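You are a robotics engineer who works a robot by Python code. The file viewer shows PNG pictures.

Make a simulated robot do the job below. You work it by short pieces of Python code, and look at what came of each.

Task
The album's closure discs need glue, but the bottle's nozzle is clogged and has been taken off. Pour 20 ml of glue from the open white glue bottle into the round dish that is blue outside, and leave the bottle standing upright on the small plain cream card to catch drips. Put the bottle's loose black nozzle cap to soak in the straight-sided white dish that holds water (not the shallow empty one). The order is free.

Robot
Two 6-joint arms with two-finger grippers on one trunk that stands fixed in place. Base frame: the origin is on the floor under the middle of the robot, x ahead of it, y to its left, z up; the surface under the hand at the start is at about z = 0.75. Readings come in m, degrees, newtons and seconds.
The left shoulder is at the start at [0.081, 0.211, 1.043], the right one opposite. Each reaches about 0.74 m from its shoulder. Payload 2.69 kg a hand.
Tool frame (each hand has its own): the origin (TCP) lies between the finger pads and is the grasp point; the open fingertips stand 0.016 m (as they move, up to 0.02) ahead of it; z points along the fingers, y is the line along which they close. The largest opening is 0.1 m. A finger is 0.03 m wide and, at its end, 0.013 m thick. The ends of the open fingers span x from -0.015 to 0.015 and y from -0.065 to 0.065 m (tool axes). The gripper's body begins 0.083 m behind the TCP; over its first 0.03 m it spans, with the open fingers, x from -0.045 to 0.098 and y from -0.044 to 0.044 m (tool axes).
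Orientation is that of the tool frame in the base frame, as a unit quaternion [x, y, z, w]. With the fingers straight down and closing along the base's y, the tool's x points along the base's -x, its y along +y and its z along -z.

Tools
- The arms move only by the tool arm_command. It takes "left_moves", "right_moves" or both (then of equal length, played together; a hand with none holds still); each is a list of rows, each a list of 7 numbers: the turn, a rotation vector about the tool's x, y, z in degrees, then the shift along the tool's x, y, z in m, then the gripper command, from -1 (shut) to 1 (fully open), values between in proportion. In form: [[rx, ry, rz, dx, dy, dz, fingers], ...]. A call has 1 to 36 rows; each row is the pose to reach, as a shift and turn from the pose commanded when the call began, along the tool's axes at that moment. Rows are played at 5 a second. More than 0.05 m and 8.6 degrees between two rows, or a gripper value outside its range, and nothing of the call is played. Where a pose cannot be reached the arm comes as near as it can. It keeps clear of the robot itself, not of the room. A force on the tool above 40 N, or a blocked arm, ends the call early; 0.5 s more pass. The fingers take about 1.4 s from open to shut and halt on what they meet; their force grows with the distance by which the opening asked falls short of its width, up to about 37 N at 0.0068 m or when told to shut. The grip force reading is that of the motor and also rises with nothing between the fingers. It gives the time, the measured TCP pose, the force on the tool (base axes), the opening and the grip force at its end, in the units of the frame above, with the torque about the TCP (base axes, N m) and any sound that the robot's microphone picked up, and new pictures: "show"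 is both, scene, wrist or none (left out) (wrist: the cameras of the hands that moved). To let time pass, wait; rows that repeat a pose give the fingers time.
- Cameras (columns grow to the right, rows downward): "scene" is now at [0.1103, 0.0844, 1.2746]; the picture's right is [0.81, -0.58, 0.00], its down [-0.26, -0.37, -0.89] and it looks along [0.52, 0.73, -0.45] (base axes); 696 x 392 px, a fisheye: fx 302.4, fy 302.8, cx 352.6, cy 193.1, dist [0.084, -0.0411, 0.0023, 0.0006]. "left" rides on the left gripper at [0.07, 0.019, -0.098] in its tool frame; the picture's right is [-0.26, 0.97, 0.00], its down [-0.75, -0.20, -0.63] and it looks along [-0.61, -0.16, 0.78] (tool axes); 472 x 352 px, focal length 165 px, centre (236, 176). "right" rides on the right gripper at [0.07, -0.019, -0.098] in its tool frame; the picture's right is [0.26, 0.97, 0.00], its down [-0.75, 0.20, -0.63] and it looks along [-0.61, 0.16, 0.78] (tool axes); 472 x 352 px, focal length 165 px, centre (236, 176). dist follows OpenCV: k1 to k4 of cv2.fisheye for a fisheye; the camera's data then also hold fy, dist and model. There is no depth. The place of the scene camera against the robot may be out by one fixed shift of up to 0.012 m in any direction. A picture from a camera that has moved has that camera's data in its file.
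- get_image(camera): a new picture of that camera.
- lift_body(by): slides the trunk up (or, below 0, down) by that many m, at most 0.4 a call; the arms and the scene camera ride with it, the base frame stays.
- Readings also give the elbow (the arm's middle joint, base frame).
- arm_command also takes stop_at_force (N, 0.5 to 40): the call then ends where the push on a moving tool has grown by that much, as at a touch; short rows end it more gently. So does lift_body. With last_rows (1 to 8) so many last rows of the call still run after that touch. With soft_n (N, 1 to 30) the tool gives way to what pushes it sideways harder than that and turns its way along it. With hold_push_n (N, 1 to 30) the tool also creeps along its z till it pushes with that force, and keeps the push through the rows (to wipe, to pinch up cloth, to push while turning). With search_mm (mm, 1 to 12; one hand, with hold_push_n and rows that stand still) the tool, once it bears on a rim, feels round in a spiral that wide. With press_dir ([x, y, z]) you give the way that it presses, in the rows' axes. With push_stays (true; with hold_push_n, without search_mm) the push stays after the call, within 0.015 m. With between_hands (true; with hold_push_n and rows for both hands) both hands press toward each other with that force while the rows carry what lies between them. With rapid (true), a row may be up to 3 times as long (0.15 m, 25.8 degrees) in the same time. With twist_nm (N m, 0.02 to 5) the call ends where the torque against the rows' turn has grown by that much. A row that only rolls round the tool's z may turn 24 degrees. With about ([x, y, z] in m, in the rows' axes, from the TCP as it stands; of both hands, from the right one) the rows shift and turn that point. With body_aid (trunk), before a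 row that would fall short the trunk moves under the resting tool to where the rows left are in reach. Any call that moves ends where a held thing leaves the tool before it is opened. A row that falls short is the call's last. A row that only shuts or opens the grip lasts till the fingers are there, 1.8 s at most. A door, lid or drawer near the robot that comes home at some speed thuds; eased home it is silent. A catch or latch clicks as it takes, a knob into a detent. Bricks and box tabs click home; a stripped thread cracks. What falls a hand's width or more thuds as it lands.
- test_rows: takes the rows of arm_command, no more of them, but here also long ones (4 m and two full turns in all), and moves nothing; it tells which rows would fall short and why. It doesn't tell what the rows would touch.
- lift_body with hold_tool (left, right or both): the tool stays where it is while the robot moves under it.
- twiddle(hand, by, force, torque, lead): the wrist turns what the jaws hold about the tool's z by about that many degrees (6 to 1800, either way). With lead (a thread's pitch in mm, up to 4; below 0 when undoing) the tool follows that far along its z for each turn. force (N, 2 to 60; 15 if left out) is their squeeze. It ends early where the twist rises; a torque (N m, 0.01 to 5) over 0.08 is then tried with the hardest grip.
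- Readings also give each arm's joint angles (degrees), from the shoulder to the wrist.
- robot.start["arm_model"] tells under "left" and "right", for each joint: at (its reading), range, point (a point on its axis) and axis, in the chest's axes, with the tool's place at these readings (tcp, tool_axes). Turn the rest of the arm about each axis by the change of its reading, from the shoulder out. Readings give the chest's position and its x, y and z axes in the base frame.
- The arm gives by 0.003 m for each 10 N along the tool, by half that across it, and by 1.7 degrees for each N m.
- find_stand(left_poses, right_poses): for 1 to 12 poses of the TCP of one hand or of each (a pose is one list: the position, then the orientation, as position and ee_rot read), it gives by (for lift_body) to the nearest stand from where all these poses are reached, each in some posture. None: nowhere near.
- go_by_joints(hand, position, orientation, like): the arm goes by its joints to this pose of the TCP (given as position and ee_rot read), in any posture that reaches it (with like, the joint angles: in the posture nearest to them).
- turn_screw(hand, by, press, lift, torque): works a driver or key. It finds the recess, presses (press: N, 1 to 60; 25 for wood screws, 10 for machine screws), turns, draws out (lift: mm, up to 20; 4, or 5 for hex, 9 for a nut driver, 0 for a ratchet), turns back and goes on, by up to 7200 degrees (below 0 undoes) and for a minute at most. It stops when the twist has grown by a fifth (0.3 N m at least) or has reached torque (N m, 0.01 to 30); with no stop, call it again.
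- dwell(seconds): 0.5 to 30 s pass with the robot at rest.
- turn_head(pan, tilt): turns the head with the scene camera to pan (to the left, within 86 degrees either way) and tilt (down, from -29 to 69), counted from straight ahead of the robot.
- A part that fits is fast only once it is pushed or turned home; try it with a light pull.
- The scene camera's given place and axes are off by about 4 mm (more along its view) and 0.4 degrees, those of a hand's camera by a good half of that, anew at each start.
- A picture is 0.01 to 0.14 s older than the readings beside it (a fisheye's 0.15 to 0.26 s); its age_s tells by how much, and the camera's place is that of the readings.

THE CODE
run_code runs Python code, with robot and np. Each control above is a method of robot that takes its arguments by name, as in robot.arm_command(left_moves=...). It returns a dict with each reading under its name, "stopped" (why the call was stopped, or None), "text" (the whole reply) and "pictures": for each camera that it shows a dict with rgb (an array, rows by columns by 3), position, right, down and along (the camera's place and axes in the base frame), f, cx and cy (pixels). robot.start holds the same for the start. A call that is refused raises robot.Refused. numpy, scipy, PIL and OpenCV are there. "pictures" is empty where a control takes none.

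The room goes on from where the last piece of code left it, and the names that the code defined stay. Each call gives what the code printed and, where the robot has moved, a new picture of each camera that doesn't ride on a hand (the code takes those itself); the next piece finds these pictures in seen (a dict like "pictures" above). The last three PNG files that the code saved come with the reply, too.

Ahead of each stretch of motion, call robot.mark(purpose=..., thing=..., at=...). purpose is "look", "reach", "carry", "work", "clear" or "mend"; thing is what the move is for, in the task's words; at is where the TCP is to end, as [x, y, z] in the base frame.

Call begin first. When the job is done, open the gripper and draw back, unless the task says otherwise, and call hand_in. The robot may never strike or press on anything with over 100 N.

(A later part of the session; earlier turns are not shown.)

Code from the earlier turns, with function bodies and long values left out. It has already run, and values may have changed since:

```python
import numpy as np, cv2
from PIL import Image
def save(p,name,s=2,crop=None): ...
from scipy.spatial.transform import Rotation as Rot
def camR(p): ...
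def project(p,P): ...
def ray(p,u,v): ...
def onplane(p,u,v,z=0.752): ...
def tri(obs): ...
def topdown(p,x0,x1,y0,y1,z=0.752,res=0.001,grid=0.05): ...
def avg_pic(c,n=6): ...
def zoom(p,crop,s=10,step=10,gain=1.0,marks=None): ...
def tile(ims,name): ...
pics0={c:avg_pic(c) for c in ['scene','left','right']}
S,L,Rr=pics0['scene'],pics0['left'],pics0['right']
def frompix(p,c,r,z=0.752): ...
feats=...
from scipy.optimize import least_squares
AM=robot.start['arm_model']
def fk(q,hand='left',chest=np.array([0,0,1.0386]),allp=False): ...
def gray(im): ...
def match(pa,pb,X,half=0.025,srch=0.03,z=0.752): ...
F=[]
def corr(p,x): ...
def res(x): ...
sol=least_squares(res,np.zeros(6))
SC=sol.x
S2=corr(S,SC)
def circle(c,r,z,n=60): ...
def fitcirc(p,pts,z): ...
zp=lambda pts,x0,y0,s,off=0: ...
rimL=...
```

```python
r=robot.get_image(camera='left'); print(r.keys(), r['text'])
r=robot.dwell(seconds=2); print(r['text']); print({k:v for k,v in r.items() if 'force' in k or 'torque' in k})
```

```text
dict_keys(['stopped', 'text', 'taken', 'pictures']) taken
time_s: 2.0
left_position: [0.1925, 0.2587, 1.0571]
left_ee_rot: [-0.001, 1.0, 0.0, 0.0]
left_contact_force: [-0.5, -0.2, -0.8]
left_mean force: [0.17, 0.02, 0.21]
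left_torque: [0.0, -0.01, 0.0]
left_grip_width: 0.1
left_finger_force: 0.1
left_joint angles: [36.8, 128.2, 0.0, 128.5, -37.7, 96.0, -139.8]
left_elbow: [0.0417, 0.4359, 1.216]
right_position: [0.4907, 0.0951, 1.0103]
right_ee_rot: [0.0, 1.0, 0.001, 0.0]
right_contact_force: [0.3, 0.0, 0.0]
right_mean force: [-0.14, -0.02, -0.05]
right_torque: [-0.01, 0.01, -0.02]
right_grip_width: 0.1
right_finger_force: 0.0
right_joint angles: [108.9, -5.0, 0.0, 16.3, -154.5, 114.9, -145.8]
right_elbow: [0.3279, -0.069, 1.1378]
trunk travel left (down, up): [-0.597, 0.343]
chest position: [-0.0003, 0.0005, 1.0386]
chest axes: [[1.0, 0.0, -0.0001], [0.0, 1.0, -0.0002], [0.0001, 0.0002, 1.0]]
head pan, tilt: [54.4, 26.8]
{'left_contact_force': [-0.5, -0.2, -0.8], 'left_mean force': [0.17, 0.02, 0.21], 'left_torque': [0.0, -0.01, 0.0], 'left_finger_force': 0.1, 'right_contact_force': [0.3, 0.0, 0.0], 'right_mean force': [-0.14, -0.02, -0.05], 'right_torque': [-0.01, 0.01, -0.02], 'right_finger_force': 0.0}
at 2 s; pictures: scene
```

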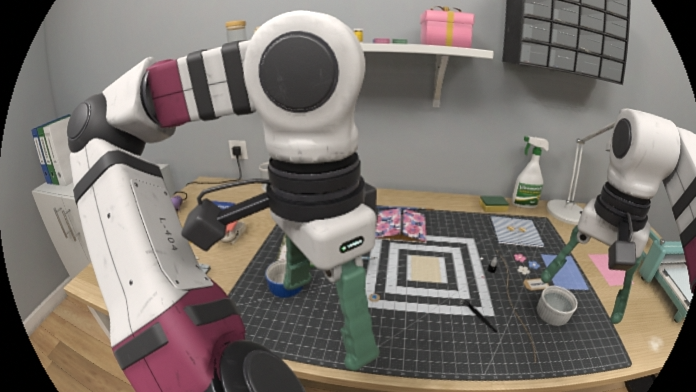

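```python
IDX=[0,1,3,4,5,6]
def ik(p,R,q0,hand='left',cz=1.0386):
    rg=np.array(AM[hand]['range'])[IDX]
    def f(x):
        q=np.zeros(7); q[IDX]=x; pp,RR=fk(q,hand,np.array([0,0,cz]))
        return np.r_[(pp-p),0.2*Rot.from_matrix(RR@R.T).as_rotvec()]
    x0=np.clip(np.array(q0,float)[IDX],rg[:,0]+0.1,rg[:,1]-0.1)
    s=least_squares(f,x0,bounds=(rg[:,0],rg[:,1]),max_nfev=40,x_scale=57.)
    q=np.zeros(7); q[IDX]=s.x; return q,np.linalg.norm(s.fun)
seeds=[[30,40,0,80,a,b,c] for a in (-100,0,100) for b in (-50,50) for c in (-100,100)]
def ikall(p,R,hand='left',cz=1.0386):
    out=[]
    for s in seeds:
        q,e=ik(p,R,s,hand,cz)
        if e<0.001 and not any(np.abs(q-o).max()<3 for o in out): out.append(q)
    return out
def side(az,pitch,up=1):
    a,p=np.radians([az,pitch]); h=np.array([np.cos(a),np.sin(a),0]); Z=np.array([0,0,1.])
    z=np.cos(p)*h-np.sin(p)*Z; x=up*(np.sin(p)*h+np.cos(p)*Z); return np.stack([x,np.cross(z,x),z],1)
np.set_printoptions(suppress=True,linewidth=200)
import time; t=time.time()
B=np.array([0.454,0.564,0.79])
for az in (20,45,70):
    for pit in (25,):
        for q in ikall(B,side(az,pit)):
            print('bottle',az,pit,q.round(0),'elbow',fk(q,allp=True)[2][3].round(3))
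print(time.time()-t)
for az in (25,45):
    for q in ikall(np.array([0.602,0.453,0.79]),side(az,25)):
        print('card',az,q.round(0),'elbow',fk(q,allp=True)[2][3].round(3))
for cz in (1.0386,0.98):
  for pit in (22,30):
    for q in ikall(np.array([0.734,0.334,0.776]),side(11,pit),cz=cz):
        print('cap',cz,pit,q.round(0),'elbow',fk(q,chest=np.array([0,0,cz]),allp=True)[2][3].round(3))
```

```text
bottle 20 25 [ -14.   57.    0.   98.    6.  -27. -123.] elbow [0.04  0.454 0.884]
bottle 20 25 [ -13.   78.    0.   89. -149.   19.   52.] elbow [0.06  0.494 0.975]
bottle 45 25 [  -2.   43.    0.  100.  -13.  -58. -114.] elbow [0.087 0.408 0.827]
bottle 70 25 [  13.   32.    0.   88.  -30.  -79. -107.] elbow [0.162 0.359 0.807]
0.5548908710479736
card 25 [  21.   26.    0.   84.   -9.  -48. -142.] elbow [0.205 0.33  0.809]
card 45 [  29.   19.    0.   72.  -33.  -59. -122.] elbow [0.241 0.289 0.815]
cap 1.0386 22 [  47.   14.    0.   38.  -19.  -20. -143.] elbow [0.312 0.247 0.871]
cap 1.0386 22 [  47.   27.    0.   39. -163.   20.    7.] elbow [0.309 0.308 0.892]
cap 1.0386 30 [  50.   15.    0.   40.   -5.  -32. -155.] elbow [0.323 0.247 0.886]
cap 1.0386 30 [  51.   28.    0.   35. -159.   29.    4.] elbow [0.32  0.307 0.91 ]
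cap 0.98 22 [  47.   16.    0.   54.   -8.  -35. -154.] elbow [0.312 0.255 0.814]
cap 0.98 22 [  47.   30.    0.   52. -164.   34.   11.] elbow [0.307 0.322 0.84 ]
cap 0.98 30 [  51.   17.    0.   53.   -1.  -46. -159.] elbow [0.325 0.256 0.833]
cap 0.98 30 [  51.   31.    0.   48. -161.   42.    7.] elbow [0.32 0.32 0.86]
at 2 s; pictures: none, as the robot has not moved
```

```python
print('table edge',[onplane(L,u/3,v/3,0.75).round(3) for u,v in [(1030,0),(900,200),(700,510)]])
def tabdist(P):
    P=np.atleast_2d(P); dx=np.maximum((0.555-P[:,0]-P[:,1])/np.sqrt(2),0); dz=np.maximum(P[:,2]-0.752,0); return np.hypot(dx,dz)
def linkT(q,hand='left'):
    m=AM[hand]; T=np.eye(4); Ts=[]
    for i in range(7):
        if i!=2:
            pt=np.array(m['point'][i]); a=np.array(m['axis'][i]); a/=np.linalg.norm(a)
            R=Rot.from_rotvec(a*np.radians(q[i]-m['at'][i])).as_matrix(); M=np.eye(4); M[:3,:3]=R; M[:3,3]=pt-R@pt; T=T@M
        Ts.append(T)
    return Ts
T0=linkT(np.zeros(7))
SPH=[(1,(0.07,0.212,-z),0.05) for z in (0.05,0.1,0.15,0.2,0.24)]+[(1,(0.097,0.212,-0.288),0.045)]+[(3,(0.07,0.212,-z),0.042) for z in (0.34,0.38,0.42,0.47,0.523)]+[(4,(0.07,0.269,-0.523),0.048),(5,(0.07,0.269,-0.578),0.042),(6,(0.07,0.269,-0.62),0.048)]
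def spheres(q,cz=1.0386):
    Ts=linkT(q); return np.array([(Ts[i]@np.linalg.inv(T0[i])@np.r_[c,1])[:3]+[0,0,cz] for i,c,r in SPH]),np.array([r for i,c,r in SPH])
def clear(q,cz=1.0386):
    P,r=spheres(q,cz); d=tabdist(P)-r; return round(float(d.min()),3),int(d.argmin())
def sight(q,X,cz=1.0386):
    P,r=spheres(q,cz); c=S2['position']+[0,0,cz-1.0386]; d=(X-c)/np.linalg.norm(X-c)
    return round(float((np.linalg.norm(np.cross(P-c,d),axis=1)-r).min()),3)
qA=[0,43,0,100,-13,-58,-114]
for pit in (20,25,30,35):
    for az in (25,35,45):
        q,e=ik(B,side(az,pit),qA); print('bottle',pit,az,q.round(0),round(e,4),clear(q))
    for az in (0,15,30,45):
        q,e=ik(np.array([0.602,0.453,0.79]),side(az,pit),qA); print('   card',pit,az,q.round(0),round(e,4),clear(q))
DB=np.array([0.2845,0.613,0.795])
def pourpose(pit,daz,delta,th,lip,hm=0.057,rn=0.011):
    d=np.array([np.cos(np.radians(daz)),np.sin(np.radians(daz)),0]); k=np.cross([0,0,1.],d)
    Q=Rot.from_rotvec(k*np.radians(th)).as_matrix()
    return lip-Q@(np.array([0,0,hm])+rn*d), Q@side(daz-delta,pit)
def handcam(p,R):
    right=np.array([-0.2588,0.9659,0]); along=np.array([-0.608,-0.163,0.777]); down=np.cross(along,right)
    return dict(position=p+R@np.array([0.07,0.019,-0.098]),right=R@right,down=R@down,along=R@along,f=164.7,cx=236.,cy=176.)
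ims=[]
for pit in (20,30):
  row=[]
  for delta in (45,60,75):
    for daz in (130,150,170):
        d=np.array([np.cos(np.radians(daz)),np.sin(np.radians(daz)),0]); lip=DB-0.012*d+[0,0,0.025]
        q=np.array(qA); out=[]
        for th in (30,60,80,100):
            p,R=pourpose(pit,daz,delta,th,lip); q,e=ik(p,R,q)
            if th in(60,100): out.append((q.round(0).tolist(),round(float(e),3),clear(q),sight(q,DB)))
        print(pit,delta,daz,out)
    p,R=pourpose(pit,daz,delta,80,lip); c=handcam(p,R); im=np.zeros((352,472,3),np.uint8)
    for rr,z,col in((0.045,0.795,(0,0,255)),(0.036,0.759,(255,255,255)),(0.0365,0.764,(255,255,0))):
        cv2.polylines(im,[project(c,circle(DB,rr,z)).astype(np.int32)],True,col,1)
    Q=R@side(0,pit).T
    for rr,z in ((0.0165,-0.038),(0.0165,0),(0.0165,0.04),(0.011,0.057)):
        cv2.polylines(im,[project(c,circle([0,0],rr,z)@Q.T+p).astype(np.int32)],True,(0,255,0),1)
    cv2.rectangle(im,(0,0),(471,351),(128,128,128)); cv2.putText(im,f'{pit} {delta}',(10,20),0,0.6,(255,255,255)); row.append(im)
  ims.append(np.concatenate(row,1))
Image.fromarray(np.concatenate(ims,0)).save('sim.png')
```

```text
table edge [array([0.116, 0.468, 0.75 ]), array([0.195, 0.395, 0.75 ]), array([0.417, 0.191, 0.75 ])]
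bottle 20 25 [ -13.   52.    0.   96.  -11.  -28. -111.] 0.0 (0.016, 10)
bottle 20 35 [  -8.   46.    0.   98.  -16.  -41. -110.] 0.0 (0.016, 10)
bottle 20 45 [  -3.   41.    0.   98.  -22.  -53. -110.] 0.0 (0.007, 6)
   card 20 0 [  15.   38.    0.   87.   31.  -32. -172.] 0.0068 (0.023, 6)
   card 20 15 [  17.   30.    0.   85.    1.  -36. -150.] 0.0 (0.003, 6)
   card 20 30 [  21.   23.    0.   79.  -23.  -44. -131.] 0.0 (-0.007, 6)
   card 20 45 [  27.   18.    0.   70.  -41.  -54. -116.] 0.0 (-0.005, 6)
bottle 25 25 [ -12.   55.    0.  100.    1.  -34. -119.] 0.0 (0.036, 13)
bottle 25 35 [  -8.   49.    0.  101.   -6.  -47. -116.] 0.0 (0.036, 13)
bottle 25 45 [  -2.   43.    0.  100.  -13.  -58. -114.] 0.0 (0.018, 6)
   card 25 0 [  17.   39.    0.   88.   32.  -39. -172.] 0.0065 (0.033, 6)
   card 25 15 [  19.   31.    0.   86.    7.  -44. -153.] 0.0 (0.013, 6)
   card 25 30 [  23.   24.    0.   82.  -16.  -51. -136.] 0.0 (0.003, 6)
   card 25 45 [  29.   19.    0.   72.  -33.  -59. -122.] 0.0 (0.005, 6)
bottle 30 25 [ -11.   58.    0.  102.   11.  -40. -124.] 0.0 (0.044, 13)
bottle 30 35 [  -7.   52.    0.  103.    3.  -52. -120.] 0.0 (0.044, 13)
bottle 30 45 [  -1.   45.    0.  102.   -5.  -64. -117.] 0.0 (0.031, 6)
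   card 30 0 [  19.   40.    0.   88.   34.  -47. -172.] 0.0067 (0.042, 6)
   card 30 15 [  21.   33.    0.   87.   11.  -51. -156.] 0.0 (0.023, 6)
   card 30 30 [  25.   25.    0.   83.  -10.  -57. -140.] 0.0 (0.014, 6)
   card 30 45 [  30.   20.    0.   74.  -26.  -64. -126.] 0.0 (0.015, 6)
bottle 35 25 [ -10.   60.    0.  103.   19.  -45. -128.] 0.0 (0.052, 13)
bottle 35 35 [  -5.   54.    0.  104.   11.  -57. -123.] 0.0 (0.052, 13)
bottle 35 45 [   0.   48.    0.  103.    3.  -68. -119.] 0.0 (0.044, 6)
   card 35 0 [  21.   41.    0.   87.   35.  -53. -172.] 0.0077 (0.051, 5)
   card 35 15 [  23.   34.    0.   87.   15.  -58. -157.] 0.0 (0.035, 6)
   card 35 30 [  27.   27.    0.   83.   -4.  -64. -143.] 0.0 (0.025, 6)
   card 35 45 [  32.   21.    0.   74.  -20.  -69. -129.] 0.0 (0.026, 6)
20 45 130 [([-48.0, 97.0, 0.0, 121.0, 13.0, -49.0, -1.0], 0.015, (0.07, 13), -0.04), ([-66.0, 113.0, 0.0, 79.0, -112.0, -40.0, 166.0], 0.045, (0.064, 13), -0.018)]
20 45 150 [([-20.0, 75.0, 0.0, 120.0, 26.0, -80.0, -19.0], 0.0, (0.082, 13), -0.016), ([-55.0, 99.0, 0.0, 103.0, -35.0, -30.0, 85.0], 0.039, (0.07, 13), -0.034)]
20 45 170 [([-1.0, 60.0, 0.0, 108.0, 19.0, -102.0, -22.0], 0.0, (0.082, 13), -0.012), ([-46.0, 97.0, 0.0, 115.0, 3.0, -50.0, 60.0], 0.016, (0.092, 13), -0.023)]
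20 60 130 [([-58.0, 95.0, 0.0, 114.0, -23.0, -42.0, 22.0], 0.004, (0.06, 13), -0.027), ([-66.0, 103.0, 0.0, 91.0, -85.0, -44.0, 124.0], 0.026, (0.058, 13), -0.024)]
20 60 150 [([-25.0, 65.0, 0.0, 120.0, 3.0, -73.0, -23.0], 0.0, (0.063, 13), -0.021), ([-60.0, 99.0, 0.0, 108.0, -40.0, -46.0, 84.0], 0.011, (0.074, 13), -0.04)]
20 60 170 [([-6.0, 53.0, 0.0, 110.0, -2.0, -93.0, -29.0], 0.0, (0.059, 6), 0.025), ([-31.0, 73.0, 0.0, 117.0, -9.0, -65.0, 33.0], 0.0, (0.078, 10), -0.036)]
20 75 130 [([-50.0, 78.0, 0.0, 106.0, -48.0, -34.0, 21.0], 0.0, (0.042, 13), -0.012), ([-62.0, 93.0, 0.0, 96.0, -80.0, -48.0, 105.0], 0.0, (0.06, 13), -0.016)]
20 75 150 [([-29.0, 57.0, 0.0, 115.0, -20.0, -59.0, -23.0], 0.0, (0.033, 10), -0.005), ([-42.0, 71.0, 0.0, 108.0, -46.0, -46.0, 52.0], 0.0, (0.039, 10), -0.031)]
20 75 170 [([-11.0, 46.0, 0.0, 107.0, -21.0, -80.0, -31.0], 0.0, (0.029, 7), 0.018), ([-22.0, 54.0, 0.0, 110.0, -32.0, -66.0, 20.0], 0.0, (0.028, 10), -0.007)]
30 45 130 [([-53.0, 99.0, 0.0, 112.0, 4.0, -28.0, 10.0], 0.03, (0.059, 13), -0.032), ([-66.0, 103.0, 0.0, 97.0, 68.0, 42.0, -32.0], 0.036, (0.068, 13), -0.0)]
30 45 150 [([-43.0, 99.0, 0.0, 117.0, 27.0, -48.0, 5.0], 0.006, (0.081, 13), -0.027), ([-66.0, 109.0, 0.0, 86.0, -84.0, -36.0, 147.0], 0.033, (0.063, 13), -0.031)]
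30 45 170 [([-13.0, 74.0, 0.0, 113.0, 32.0, -83.0, -11.0], 0.0, (0.085, 13), -0.038), ([-54.0, 98.0, 0.0, 106.0, -25.0, -38.0, 86.0], 0.019, (0.079, 13), -0.025)]
30 60 130 [([-61.0, 99.0, 0.0, 103.0, -45.0, -27.0, 49.0], 0.019, (0.05, 13), -0.029), ([-66.0, 105.0, 0.0, 83.0, -103.0, -50.0, 144.0], 0.013, (0.064, 13), -0.01)]
30 60 150 [([-42.0, 86.0, 0.0, 118.0, 4.0, -50.0, 1.0], 0.0, (0.068, 13), -0.039), ([-66.0, 103.0, 0.0, 97.0, -64.0, -46.0, 113.0], 0.01, (0.067, 13), -0.039)]
30 60 170 [([-16.0, 65.0, 0.0, 115.0, 10.0, -80.0, -18.0], 0.0, (0.068, 13), -0.002), ([-42.0, 80.0, 0.0, 111.0, -24.0, -49.0, 55.0], 0.0, (0.07, 10), -0.04)]
30 75 130 [([-66.0, 102.0, 0.0, 97.0, -72.0, -37.0, 70.0], 0.0, (0.049, 13), -0.02), ([-57.0, 92.0, 0.0, 87.0, -101.0, -49.0, 124.0], 0.0, (0.055, 13), -0.008)]
30 75 150 [([-39.0, 71.0, 0.0, 112.0, -19.0, -44.0, -6.0], 0.0, (0.049, 10), -0.023), ([-48.0, 79.0, 0.0, 98.0, -68.0, -41.0, 83.0], 0.0, (0.052, 10), -0.032)]
30 75 170 [([-20.0, 56.0, 0.0, 112.0, -11.0, -71.0, -24.0], 0.0, (0.047, 10), -0.003), ([-30.0, 60.0, 0.0, 106.0, -40.0, -53.0, 37.0], 0.0, (0.021, 10), -0.023)]
at 2 s; pictures: sim.png
```

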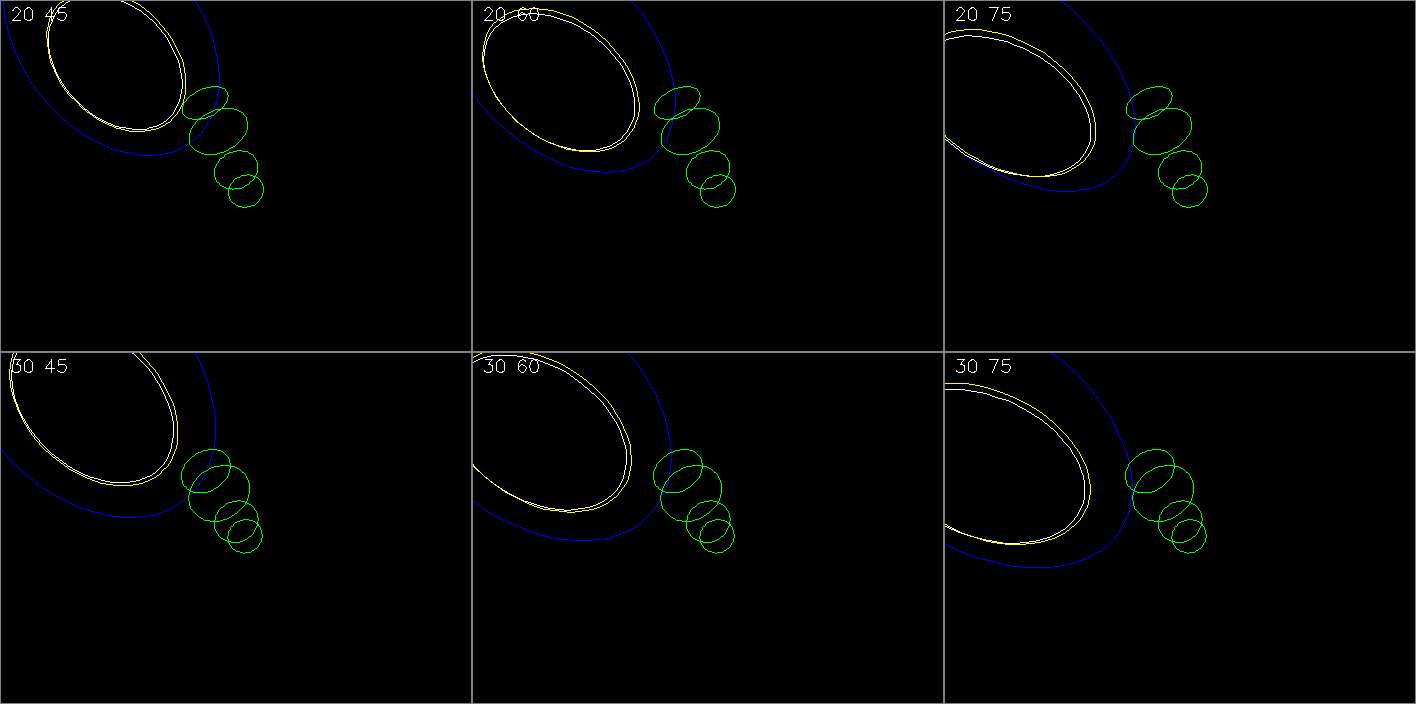

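```python
Rg=side(40,25); Bg=np.array([0.454,0.564,0.792]); pre=Bg-0.09*Rg[:,2]+[0,0,0.01]
qpre,e=ik(pre,Rg,qA); print(pre,qpre.round(1),e,clear(qpre))
q0=np.array(r['left_joint angles'])
for s in np.linspace(0,1,11):
    q=q0+(qpre-q0)*s; p,R=fk(q); print(round(s,1),p.round(3),R[:,2].round(2),R[:,0].round(2),clear(q))
print(robot.find_stand(left_poses=[list(pre)+list(Rot.from_matrix(Rg).as_quat())])['text'])
```

```text
[0.39151552 0.51156929 0.84003564] [ -18.    53.1    0.   127.3   -9.5  -69.5 -107.5] 8.01594605540621e-09 (0.068, 6)
0.0 [0.193 0.258 1.058] [ 0. -0. -1.] [-1. -0. -0.] (0.308, 0)
0.1 [0.232 0.209 1.052] [ 0.07 -0.33 -0.94] [-1.   -0.05 -0.06] (0.302, 0)
0.2 [0.27  0.169 1.064] [ 0.15 -0.62 -0.77] [-0.98 -0.17 -0.05] (0.295, 0)
0.3 [0.313 0.147 1.088] [ 0.26 -0.82 -0.52] [-0.94 -0.33  0.04] (0.287, 1)
0.4 [0.36  0.152 1.113] [ 0.42 -0.88 -0.24] [-0.86 -0.47  0.21] (0.27, 2)
0.5 [0.41  0.185 1.126] [ 0.61 -0.79 -0.  ] [-0.71 -0.55  0.44] (0.241, 4)
0.6 [0.454 0.243 1.117] [ 0.8  -0.58  0.14] [-0.51 -0.54  0.67] (0.209, 4)
0.7 [0.483 0.318 1.08 ] [ 0.95 -0.27  0.16] [-0.27 -0.44  0.86] (0.169, 5)
0.8 [0.486 0.396 1.015] [1.   0.06 0.04] [-0.02 -0.25  0.97] (0.133, 5)
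0.9 [0.456 0.464 0.931] [ 0.92  0.37 -0.17] [0.18 0.   0.98] (0.096, 6)
1.0 [0.392 0.512 0.84 ] [ 0.69  0.58 -0.42] [0.32 0.27 0.91] (0.068, 6)
by: 0.0
at 2 s; pictures: scene
```

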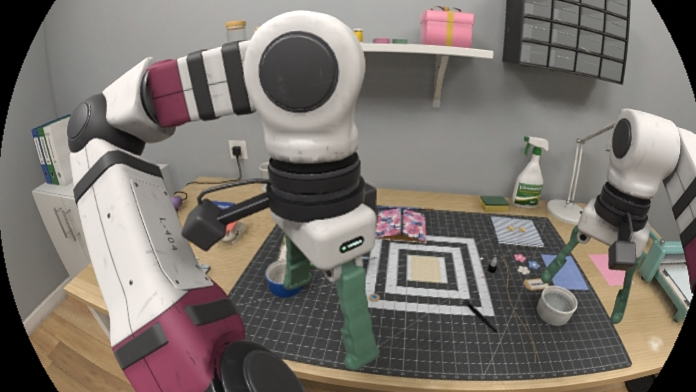

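```python
from scipy.spatial.transform import Slerp
def pose_of(r,h='left'): return np.array(r[h+'_position']),Rot.from_quat(r[h+'_ee_rot']).as_matrix()
CMD={'left':pose_of(r,'left'),'right':pose_of(r,'right')}
def rows_from(poses,grips,h='left'):
    p0,R0=CMD[h]
    if np.isscalar(grips): grips=[grips]*len(poses)
    return [[float(v) for v in np.r_[np.degrees(Rot.from_matrix(R0.T@R).as_rotvec()),R0.T@(p-p0),g]] for (p,R),g in zip(poses,grips)]
def ang(Ra,Rb): return np.degrees(Rot.from_matrix(Ra.T@Rb).magnitude())
def resample(fun,dmax=0.035,amax=7.0,nmin=2,ease=0.5):
    ss=np.linspace(0,1,201); P=[fun(s) for s in ss]
    c=np.r_[0,np.cumsum([max(np.linalg.norm(a[0]-b[0])/dmax,ang(a[1],b[1])/amax,1e-9) for a,b in zip(P[:-1],P[1:])])]
    n=max(nmin,int(np.ceil(c[-1]+2*ease))); w=np.ones(n)
    if n>2: w[0]=w[-1]=1-ease
    t=np.cumsum(w)/w.sum()*c[-1]
    return [fun(s) for s in np.interp(t,c,ss)]
def line(a,b):
    sl=Slerp([0,1],Rot.from_matrix([a[1],b[1]])); return lambda s:(a[0]+(b[0]-a[0])*s,sl(min(max(s,0),1)).as_matrix())
def qpath(x,s):
    q=q0+(qpre-q0)*s; q=q.copy(); q[IDX]+=x[:6]*np.sin(np.pi*s)+x[6:]*np.sin(2*np.pi*s); return q
def cost(x):
    ss=np.linspace(0,1,21); Q=[qpath(x,s) for s in ss]; P=[fk(q) for q in Q]
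    rg=np.array(AM['left']['range'])
    out=[]
    for i in range(20):
        out+=list((P[i+1][0]-P[i][0])/0.012)+list(np.degrees(Rot.from_matrix(P[i][1].T@P[i+1][1]).as_rotvec())/8)+list((Q[i+1]-Q[i])[IDX]/10)+[max(0,Q[i][3]-134)/2,max(0,Q[i][1]-138)/2]
    return np.array(out)
xs=least_squares(cost,np.zeros(12)).x
for s in np.linspace(0,1,11):
    q=qpath(xs,s); p,R=fk(q); print(round(s,1),q.round(0),p.round(3),R[:,2].round(2),clear(q))
def fo(s):
    p,R=fk(qpath(xs,s)); return p,Rot.from_matrix(R).as_matrix()
PL=resample(fo,0.035,7.5); print(len(PL))
qr=np.array(r['right_joint angles'])
for tgt in ([0.47,-0.1,1.0],[0.45,-0.12,0.99]):
    print(ik(np.array(tgt),CMD['right'][1],qr,'right'))
fr=line(CMD['right'],(np.array([0.47,-0.11,1.0]),CMD['right'][1]))
n=len(PL); PR=[fr(0.5-0.5*np.cos(np.pi*min(1,(i+1)/14))) for i in range(n)]
print(robot.test_rows(left_moves=rows_from(PL,1),right_moves=rows_from(PR,1,'right'))['text'])
```

```text
0.0 [  37.  128.    0.  128.  -38.   96. -140.] [0.193 0.258 1.058] [ 0. -0. -1.] (0.308, 0)
0.1 [  19.  123.    0.  118.  -37.   91. -137.] [0.241 0.262 1.043] [-0.12 -0.23 -0.97] (0.304, 0)
0.2 [   3.  117.    0.  109.  -35.   85. -134.] [0.284 0.276 1.008] [-0.15 -0.45 -0.88] (0.299, 0)
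0.3 [ -11.  111.    0.  104.  -30.   75. -132.] [0.317 0.291 0.963] [-0.06 -0.64 -0.76] (0.245, 13)
0.4 [ -22.  103.    0.  103.  -24.   62. -130.] [0.345 0.305 0.921] [ 0.15 -0.76 -0.64] (0.19, 13)
0.5 [ -29.   95.    0.  106.  -17.   44. -128.] [0.375 0.325 0.89 ] [ 0.43 -0.74 -0.52] (0.145, 13)
0.6 [ -33.   86.    0.  110.  -11.   24. -126.] [0.401 0.358 0.867] [ 0.7  -0.57 -0.43] (0.112, 10)
0.7 [ -33.   78.    0.  116.   -7.    1. -123.] [0.418 0.401 0.849] [ 0.87 -0.29 -0.4 ] (0.088, 10)
0.8 [ -30.   69.    0.  120.   -5.  -22. -118.] [0.422 0.444 0.839] [ 0.92  0.03 -0.4 ] (0.077, 10)
0.9 [ -25.   61.    0.  124.   -7.  -46. -113.] [0.414 0.484 0.838] [ 0.85  0.33 -0.4 ] (0.077, 10)
1.0 [ -18.   53.    0.  127.   -9.  -70. -107.] [0.392 0.512 0.84 ] [ 0.69  0.58 -0.42] (0.068, 6)
31
(array([ 106.95687591,   13.68385591,    0.        ,    2.        , -161.67953734,  115.        , -170.97041016]), np.float64(0.08669093366184775))
(array([ 104.96016241,   14.89622514,    0.        ,    2.        , -162.44401601,  115.        , -172.        ]), np.float64(0.10997558684996413))
left hand would fall short: row 26, 27, 28, 29, 30, 31 (row 26: the arm can't take that pose from this posture; short by 0.014 m and 336.0 degrees; another posture of the arm reaches the last pose; with body_aid the robot looks for a place from which the rows are in reach)
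right hand would fall short: row 2, 3, 4, 5, 6, 7, 8, 9, 10, 11, 12, 13, 14, 15, 16, 17, 18, 19, 20, 21, 22, 23, 24, 25, 26, 27, 28, 29, 30, 31 (row 2: joint 5 at its end (1 is at the shoulder); short by 0.009 m and 0.0 degrees; no clear posture reaches the last pose from here; with body_aid the robot looks for a place from which the rows are in reach)
at 2 s; pictures: scene
```

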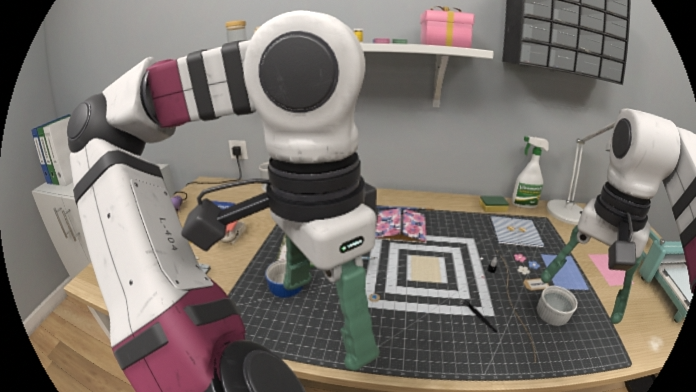

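```python
def rows_from(poses,grips,h='left'):
    p0,R0=CMD[h]
    if np.isscalar(grips): grips=[grips]*len(poses)
    out=[]; prev=np.zeros(3)
    for (p,R),g in zip(poses,grips):
        v=np.degrees(Rot.from_matrix(R0.T@R).as_rotvec()); a=np.linalg.norm(v)
        if a>90:
            w=v*(a-360)/a
            if np.linalg.norm(w-prev)<np.linalg.norm(v-prev): v=w
        prev=v; out.append([float(x) for x in np.r_[v,R0.T@(p-p0),g]])
    return out
qr1=qr+np.array([-8,25,0,10,0,-8,0])
def jline(qa,qb,h,start=None):
    pa,Ra=fk(qa,h); dp=np.zeros(3) if start is None else start[0]-pa
    def f(s):
        p,R=fk(qa+(qb-qa)*s,h); return p+dp*(1-s),Rot.from_matrix(R).as_matrix()
    return f
fr=jline(qr,qr1,'right',CMD['right']); print(fr(1),fk(qr1,'right',allp=True)[2])
PR=[fr(0.5-0.5*np.cos(np.pi*min(1,(i+1)/14))) for i in range(n)]
print(robot.test_rows(left_moves=rows_from(PL,1),right_moves=rows_from(PR,1,'right'))['text'])
rw=np.array(rows_from(PL,1)); print(np.linalg.norm(np.diff(rw[:,:3],axis=0),axis=1).round(1))
```

```text
(array([ 0.62055746, -0.08738611,  1.07110863]), array([[-0.88735812,  0.34105477,  0.31028569],
       [ 0.39585159,  0.90857548,  0.13338713],
       [-0.23642565,  0.24118924, -0.9412389 ]])) [array([ 0.0699, -0.1482,  1.0386]), array([ 0.08856964, -0.20573917,  1.06020853]), array([ 0.17308862, -0.2049758 ,  1.07703975]), array([ 0.36545116, -0.19522602,  1.14206724]), array([ 0.44197516, -0.19193492,  1.16580449]), array([ 0.55689729, -0.11470483,  1.26404927]), array([ 0.57397807, -0.10729833,  1.212296  ])]
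every row is in reach
[7.4 7.4 7.4 7.4 7.4 7.4 7.4 7.4 7.5 7.5 7.5 7.5 7.5 7.6 7.6 7.6 7.7 7.7 7.8 7.8 7.9 7.9 8.  8.1 8.1 8.2 8.2 8.2 8.2 4.1]
at 2 s; pictures: scene
```

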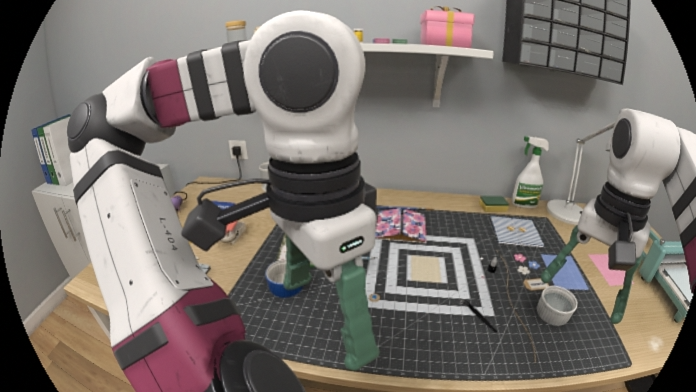

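```python
LOG=[]
def brief(r):
    print('t',r['time_s'],'stopped',r['stopped'],'pos',r['left_position'],'rot',r['left_ee_rot'],'F',r['left_contact_force'],r.get('left_mean force'),'T',r['left_torque'],'w',r['left_grip_width'],'ff',r['left_finger_force'],'q',r['left_joint angles'],'cz',r['chest position'][2])
    for l in r['text'].split('\n'):
        if not l.startswith(('time_s','left_','right_','trunk','chest','head')): print('  >>',l)
def go(poses,grips,rposes=None,**kw):
    global r
    a=dict(left_moves=rows_from(poses,grips))
    if rposes is not None: a['right_moves']=rows_from(rposes,1,'right')
    r=robot.arm_command(**a,**kw); LOG.append(r)
    CMD['left']=poses[-1] if r['stopped'] is None else pose_of(r)
    if rposes is not None: CMD['right']=rposes[-1]
    brief(r); p,R=pose_of(r); print('  err',(p-poses[-1][0]).round(4),round(ang(R,poses[-1][1]),2))
    return r
qr1=qr+np.array([-10,22,0,8,0,-4,0])
fr=jline(qr,qr1,'right',CMD['right'])
PR=[fr(0.5-0.5*np.cos(np.pi*min(1,(i+1)/14))) for i in range(n)]
print(PR[-1][0])
t=robot.test_rows(left_moves=rows_from(PL,1),right_moves=rows_from(PR,1,'right'))['text']; print(t)
if 'every row' in t:
    robot.mark(purpose='reach',thing='open white glue bottle',at=[float(v) for v in Bg])
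    go(PL,list(np.linspace(1,0.5,n)),PR)
    pics1={c:avg_pic(c) for c in ['scene','left']}
    save(pics1['left'],'left.png',3); save(pics1['scene'],'scene.png',2.5)
```

```text
[ 0.60017344 -0.07261866  1.03224311]
every row is in reach
t 8.7 stopped None pos [0.3923, 0.5112, 0.8404] rot [0.791, 0.291, 0.506, -0.184] F [-0.6, 0.4, 0.6] None T [0.03, -0.01, -0.02] w 0.0752 ff 0.1 q [-17.3, 52.5, 0.0, 127.5, -9.6, -70.2, -108.1] cz 1.0388
  >> left joints allow a turn about the tool's z of: [60.0, -280.0]
  >> right joints allow a turn about the tool's z of: [310.0, -20.0]
  err [ 0.0008 -0.0004  0.0004] 0.36
at 9 s; pictures: scene, left.png, scene.png
```

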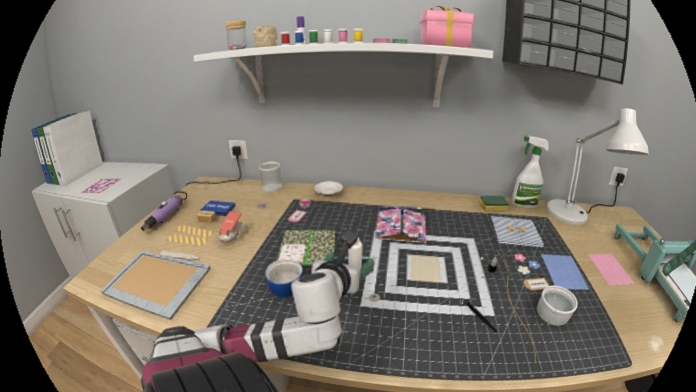

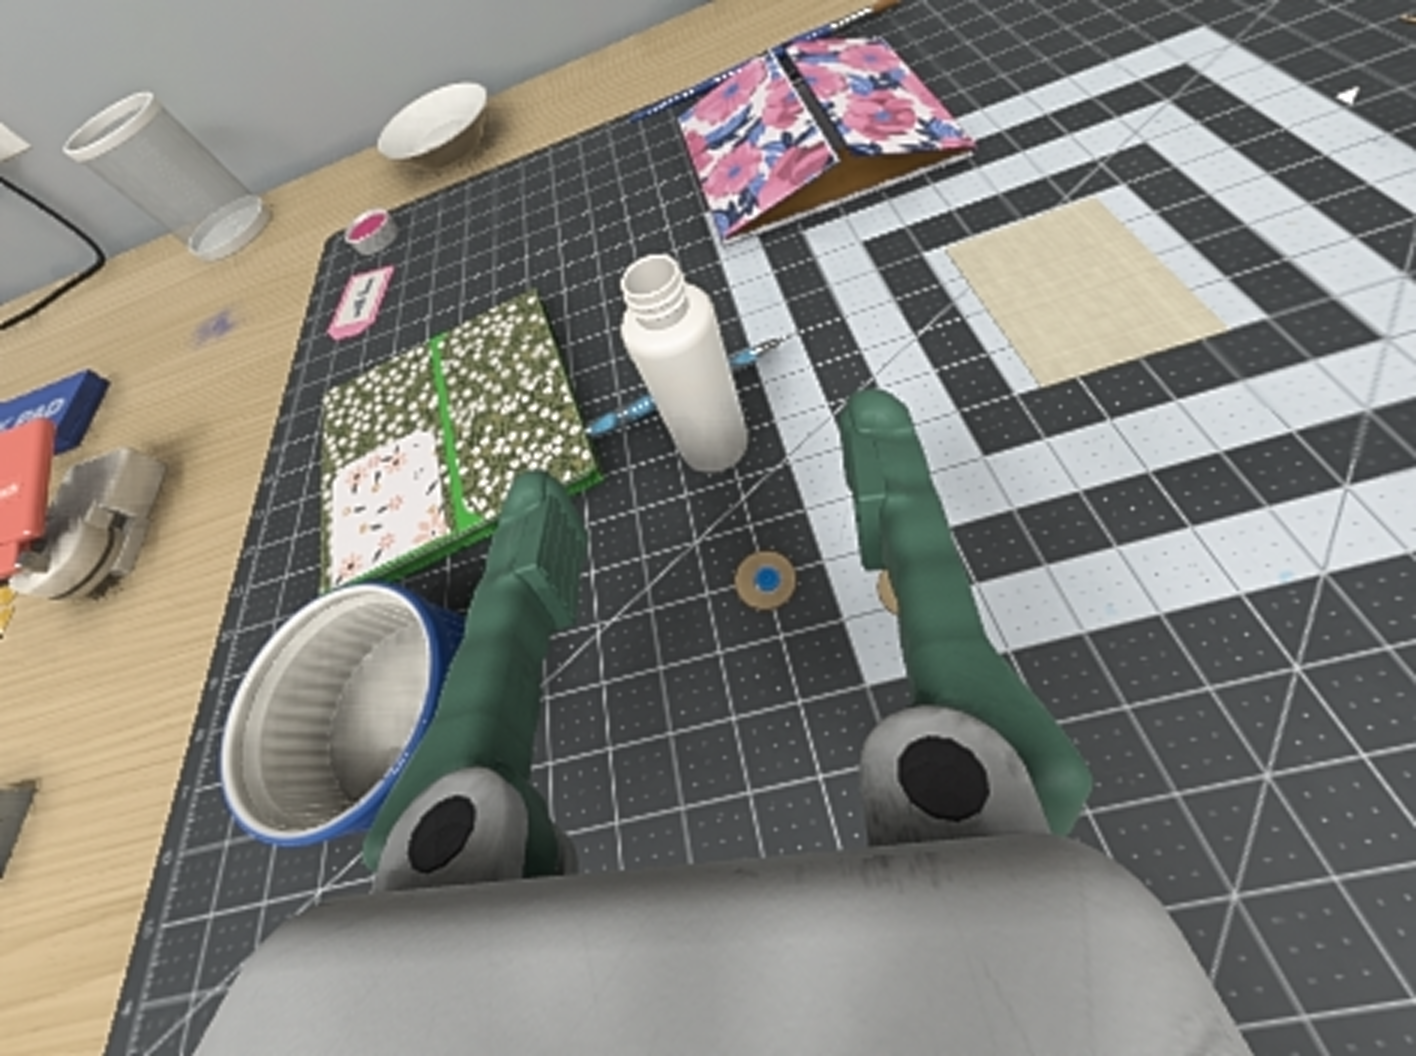

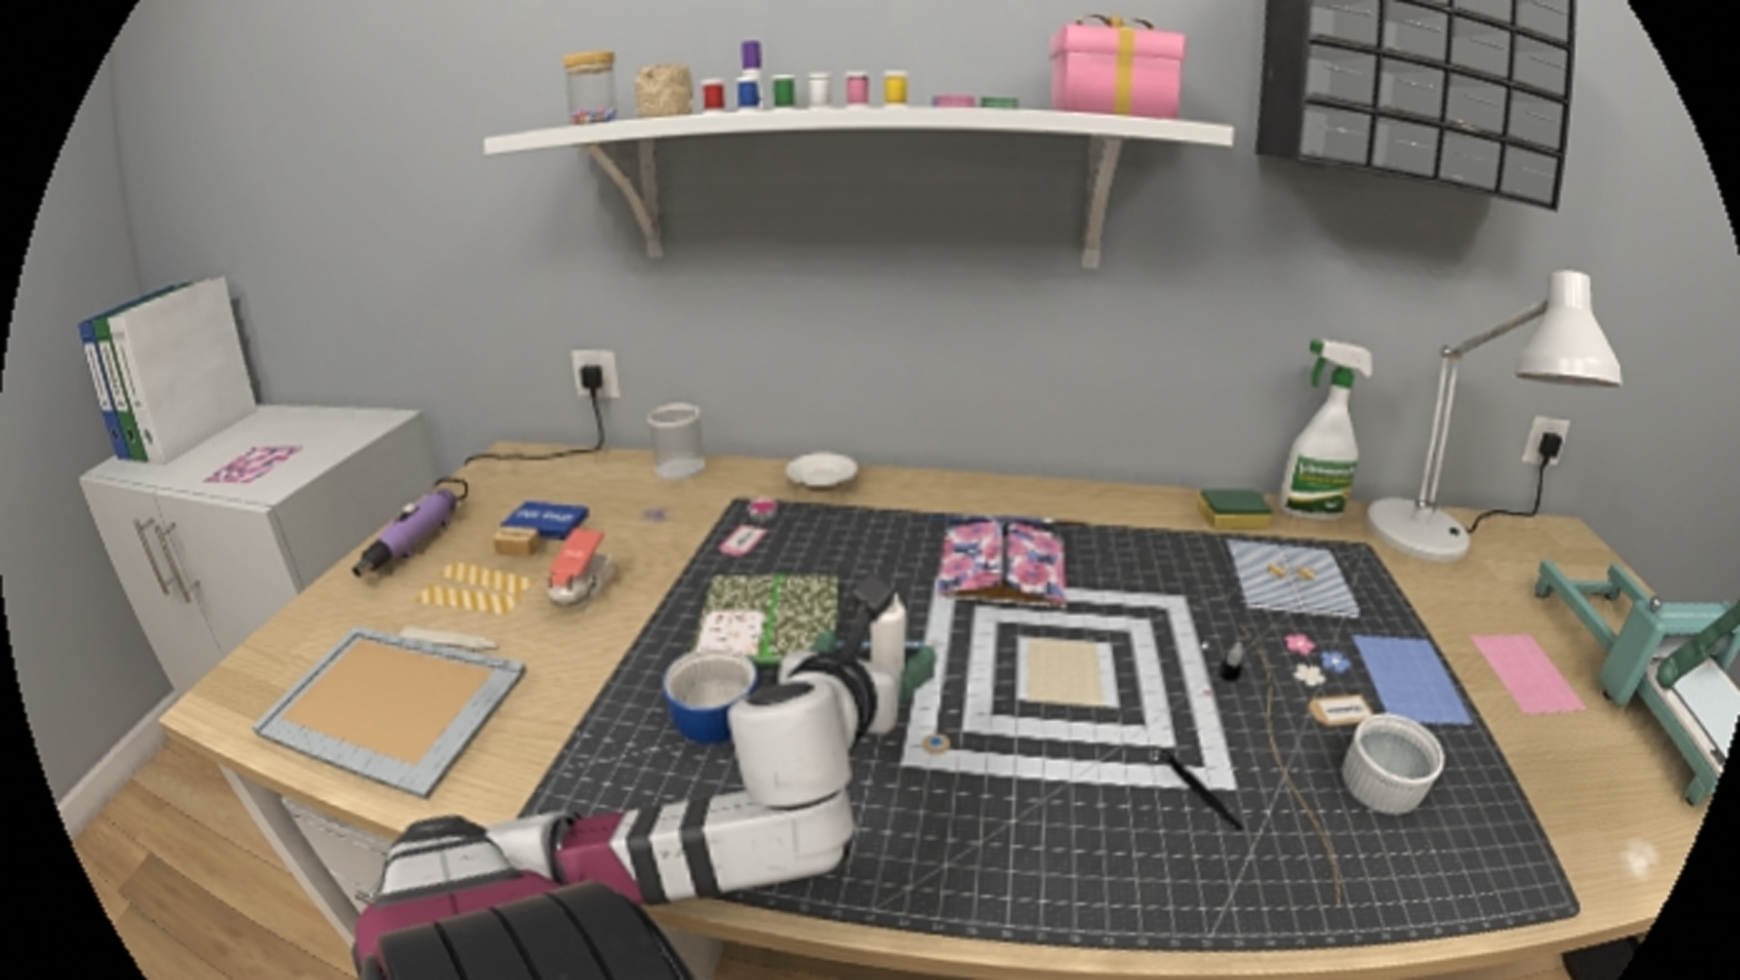

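```python
L1=pics1['left']
mk=np.concatenate([project(L1,circle(Bg,rr,z)) for rr,z in((0.0165,0.752),(0.0165,0.83),(0.011,0.847))])
mk2=np.concatenate([project(L1,circle(DB,rr,z,120)) for rr,z in((0.045,0.795),(0.035,0.759))])
tile([zoom(L1,(195,75,265,165),11,marks=mk),zoom(L1,(65,185,165,290),9,marks=mk2)],'a.png')
Image.fromarray(topdown(L1,0.2,0.8,0.25,0.8,res=0.0005)).save('td.png')
for X in [(0.603,0.585),(0.603,0.52),(0.603,0.39),(0.535,0.45),(0.47,0.455),(0.665,0.455),(0.406,0.507)]:
    X=np.r_[X,0.752]; Xs,m=match(Rr,L1,X,0.02,0.015); Xl,ml=match(L,L1,X,0.02,0.01)
    print(X,(Xs-X).round(4),round(m,2),(Xl-X).round(4),round(ml,2))
```

```text
[0.603 0.585 0.752] [-0.005  0.009  0.   ] 0.94 [-0.0065  0.0075  0.    ] 0.97
[0.603 0.52  0.752] [-0.004  0.009  0.   ] 0.94 [-0.006   0.0075  0.    ] 0.96
[0.603 0.39  0.752] [-0.0025  0.0115  0.    ] 0.96 [-0.0045  0.01    0.    ] 0.97
[0.535 0.45  0.752] [-0.0025  0.0095  0.    ] 0.93 [-0.01   -0.0095  0.    ] 0.13
[0.47  0.455 0.752] [0.    0.007 0.   ] 0.93 [0.0075 0.01   0.    ] 0.29
[0.665 0.455 0.752] [-0.005  0.01   0.   ] 0.93 [-0.01  -0.002  0.   ] 0.69
[0.406 0.507 0.752] [-0.0025  0.006   0.    ] 0.83 [-0.005   0.0055  0.    ] 0.85
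at 9 s; pictures: a.png, td.png
```

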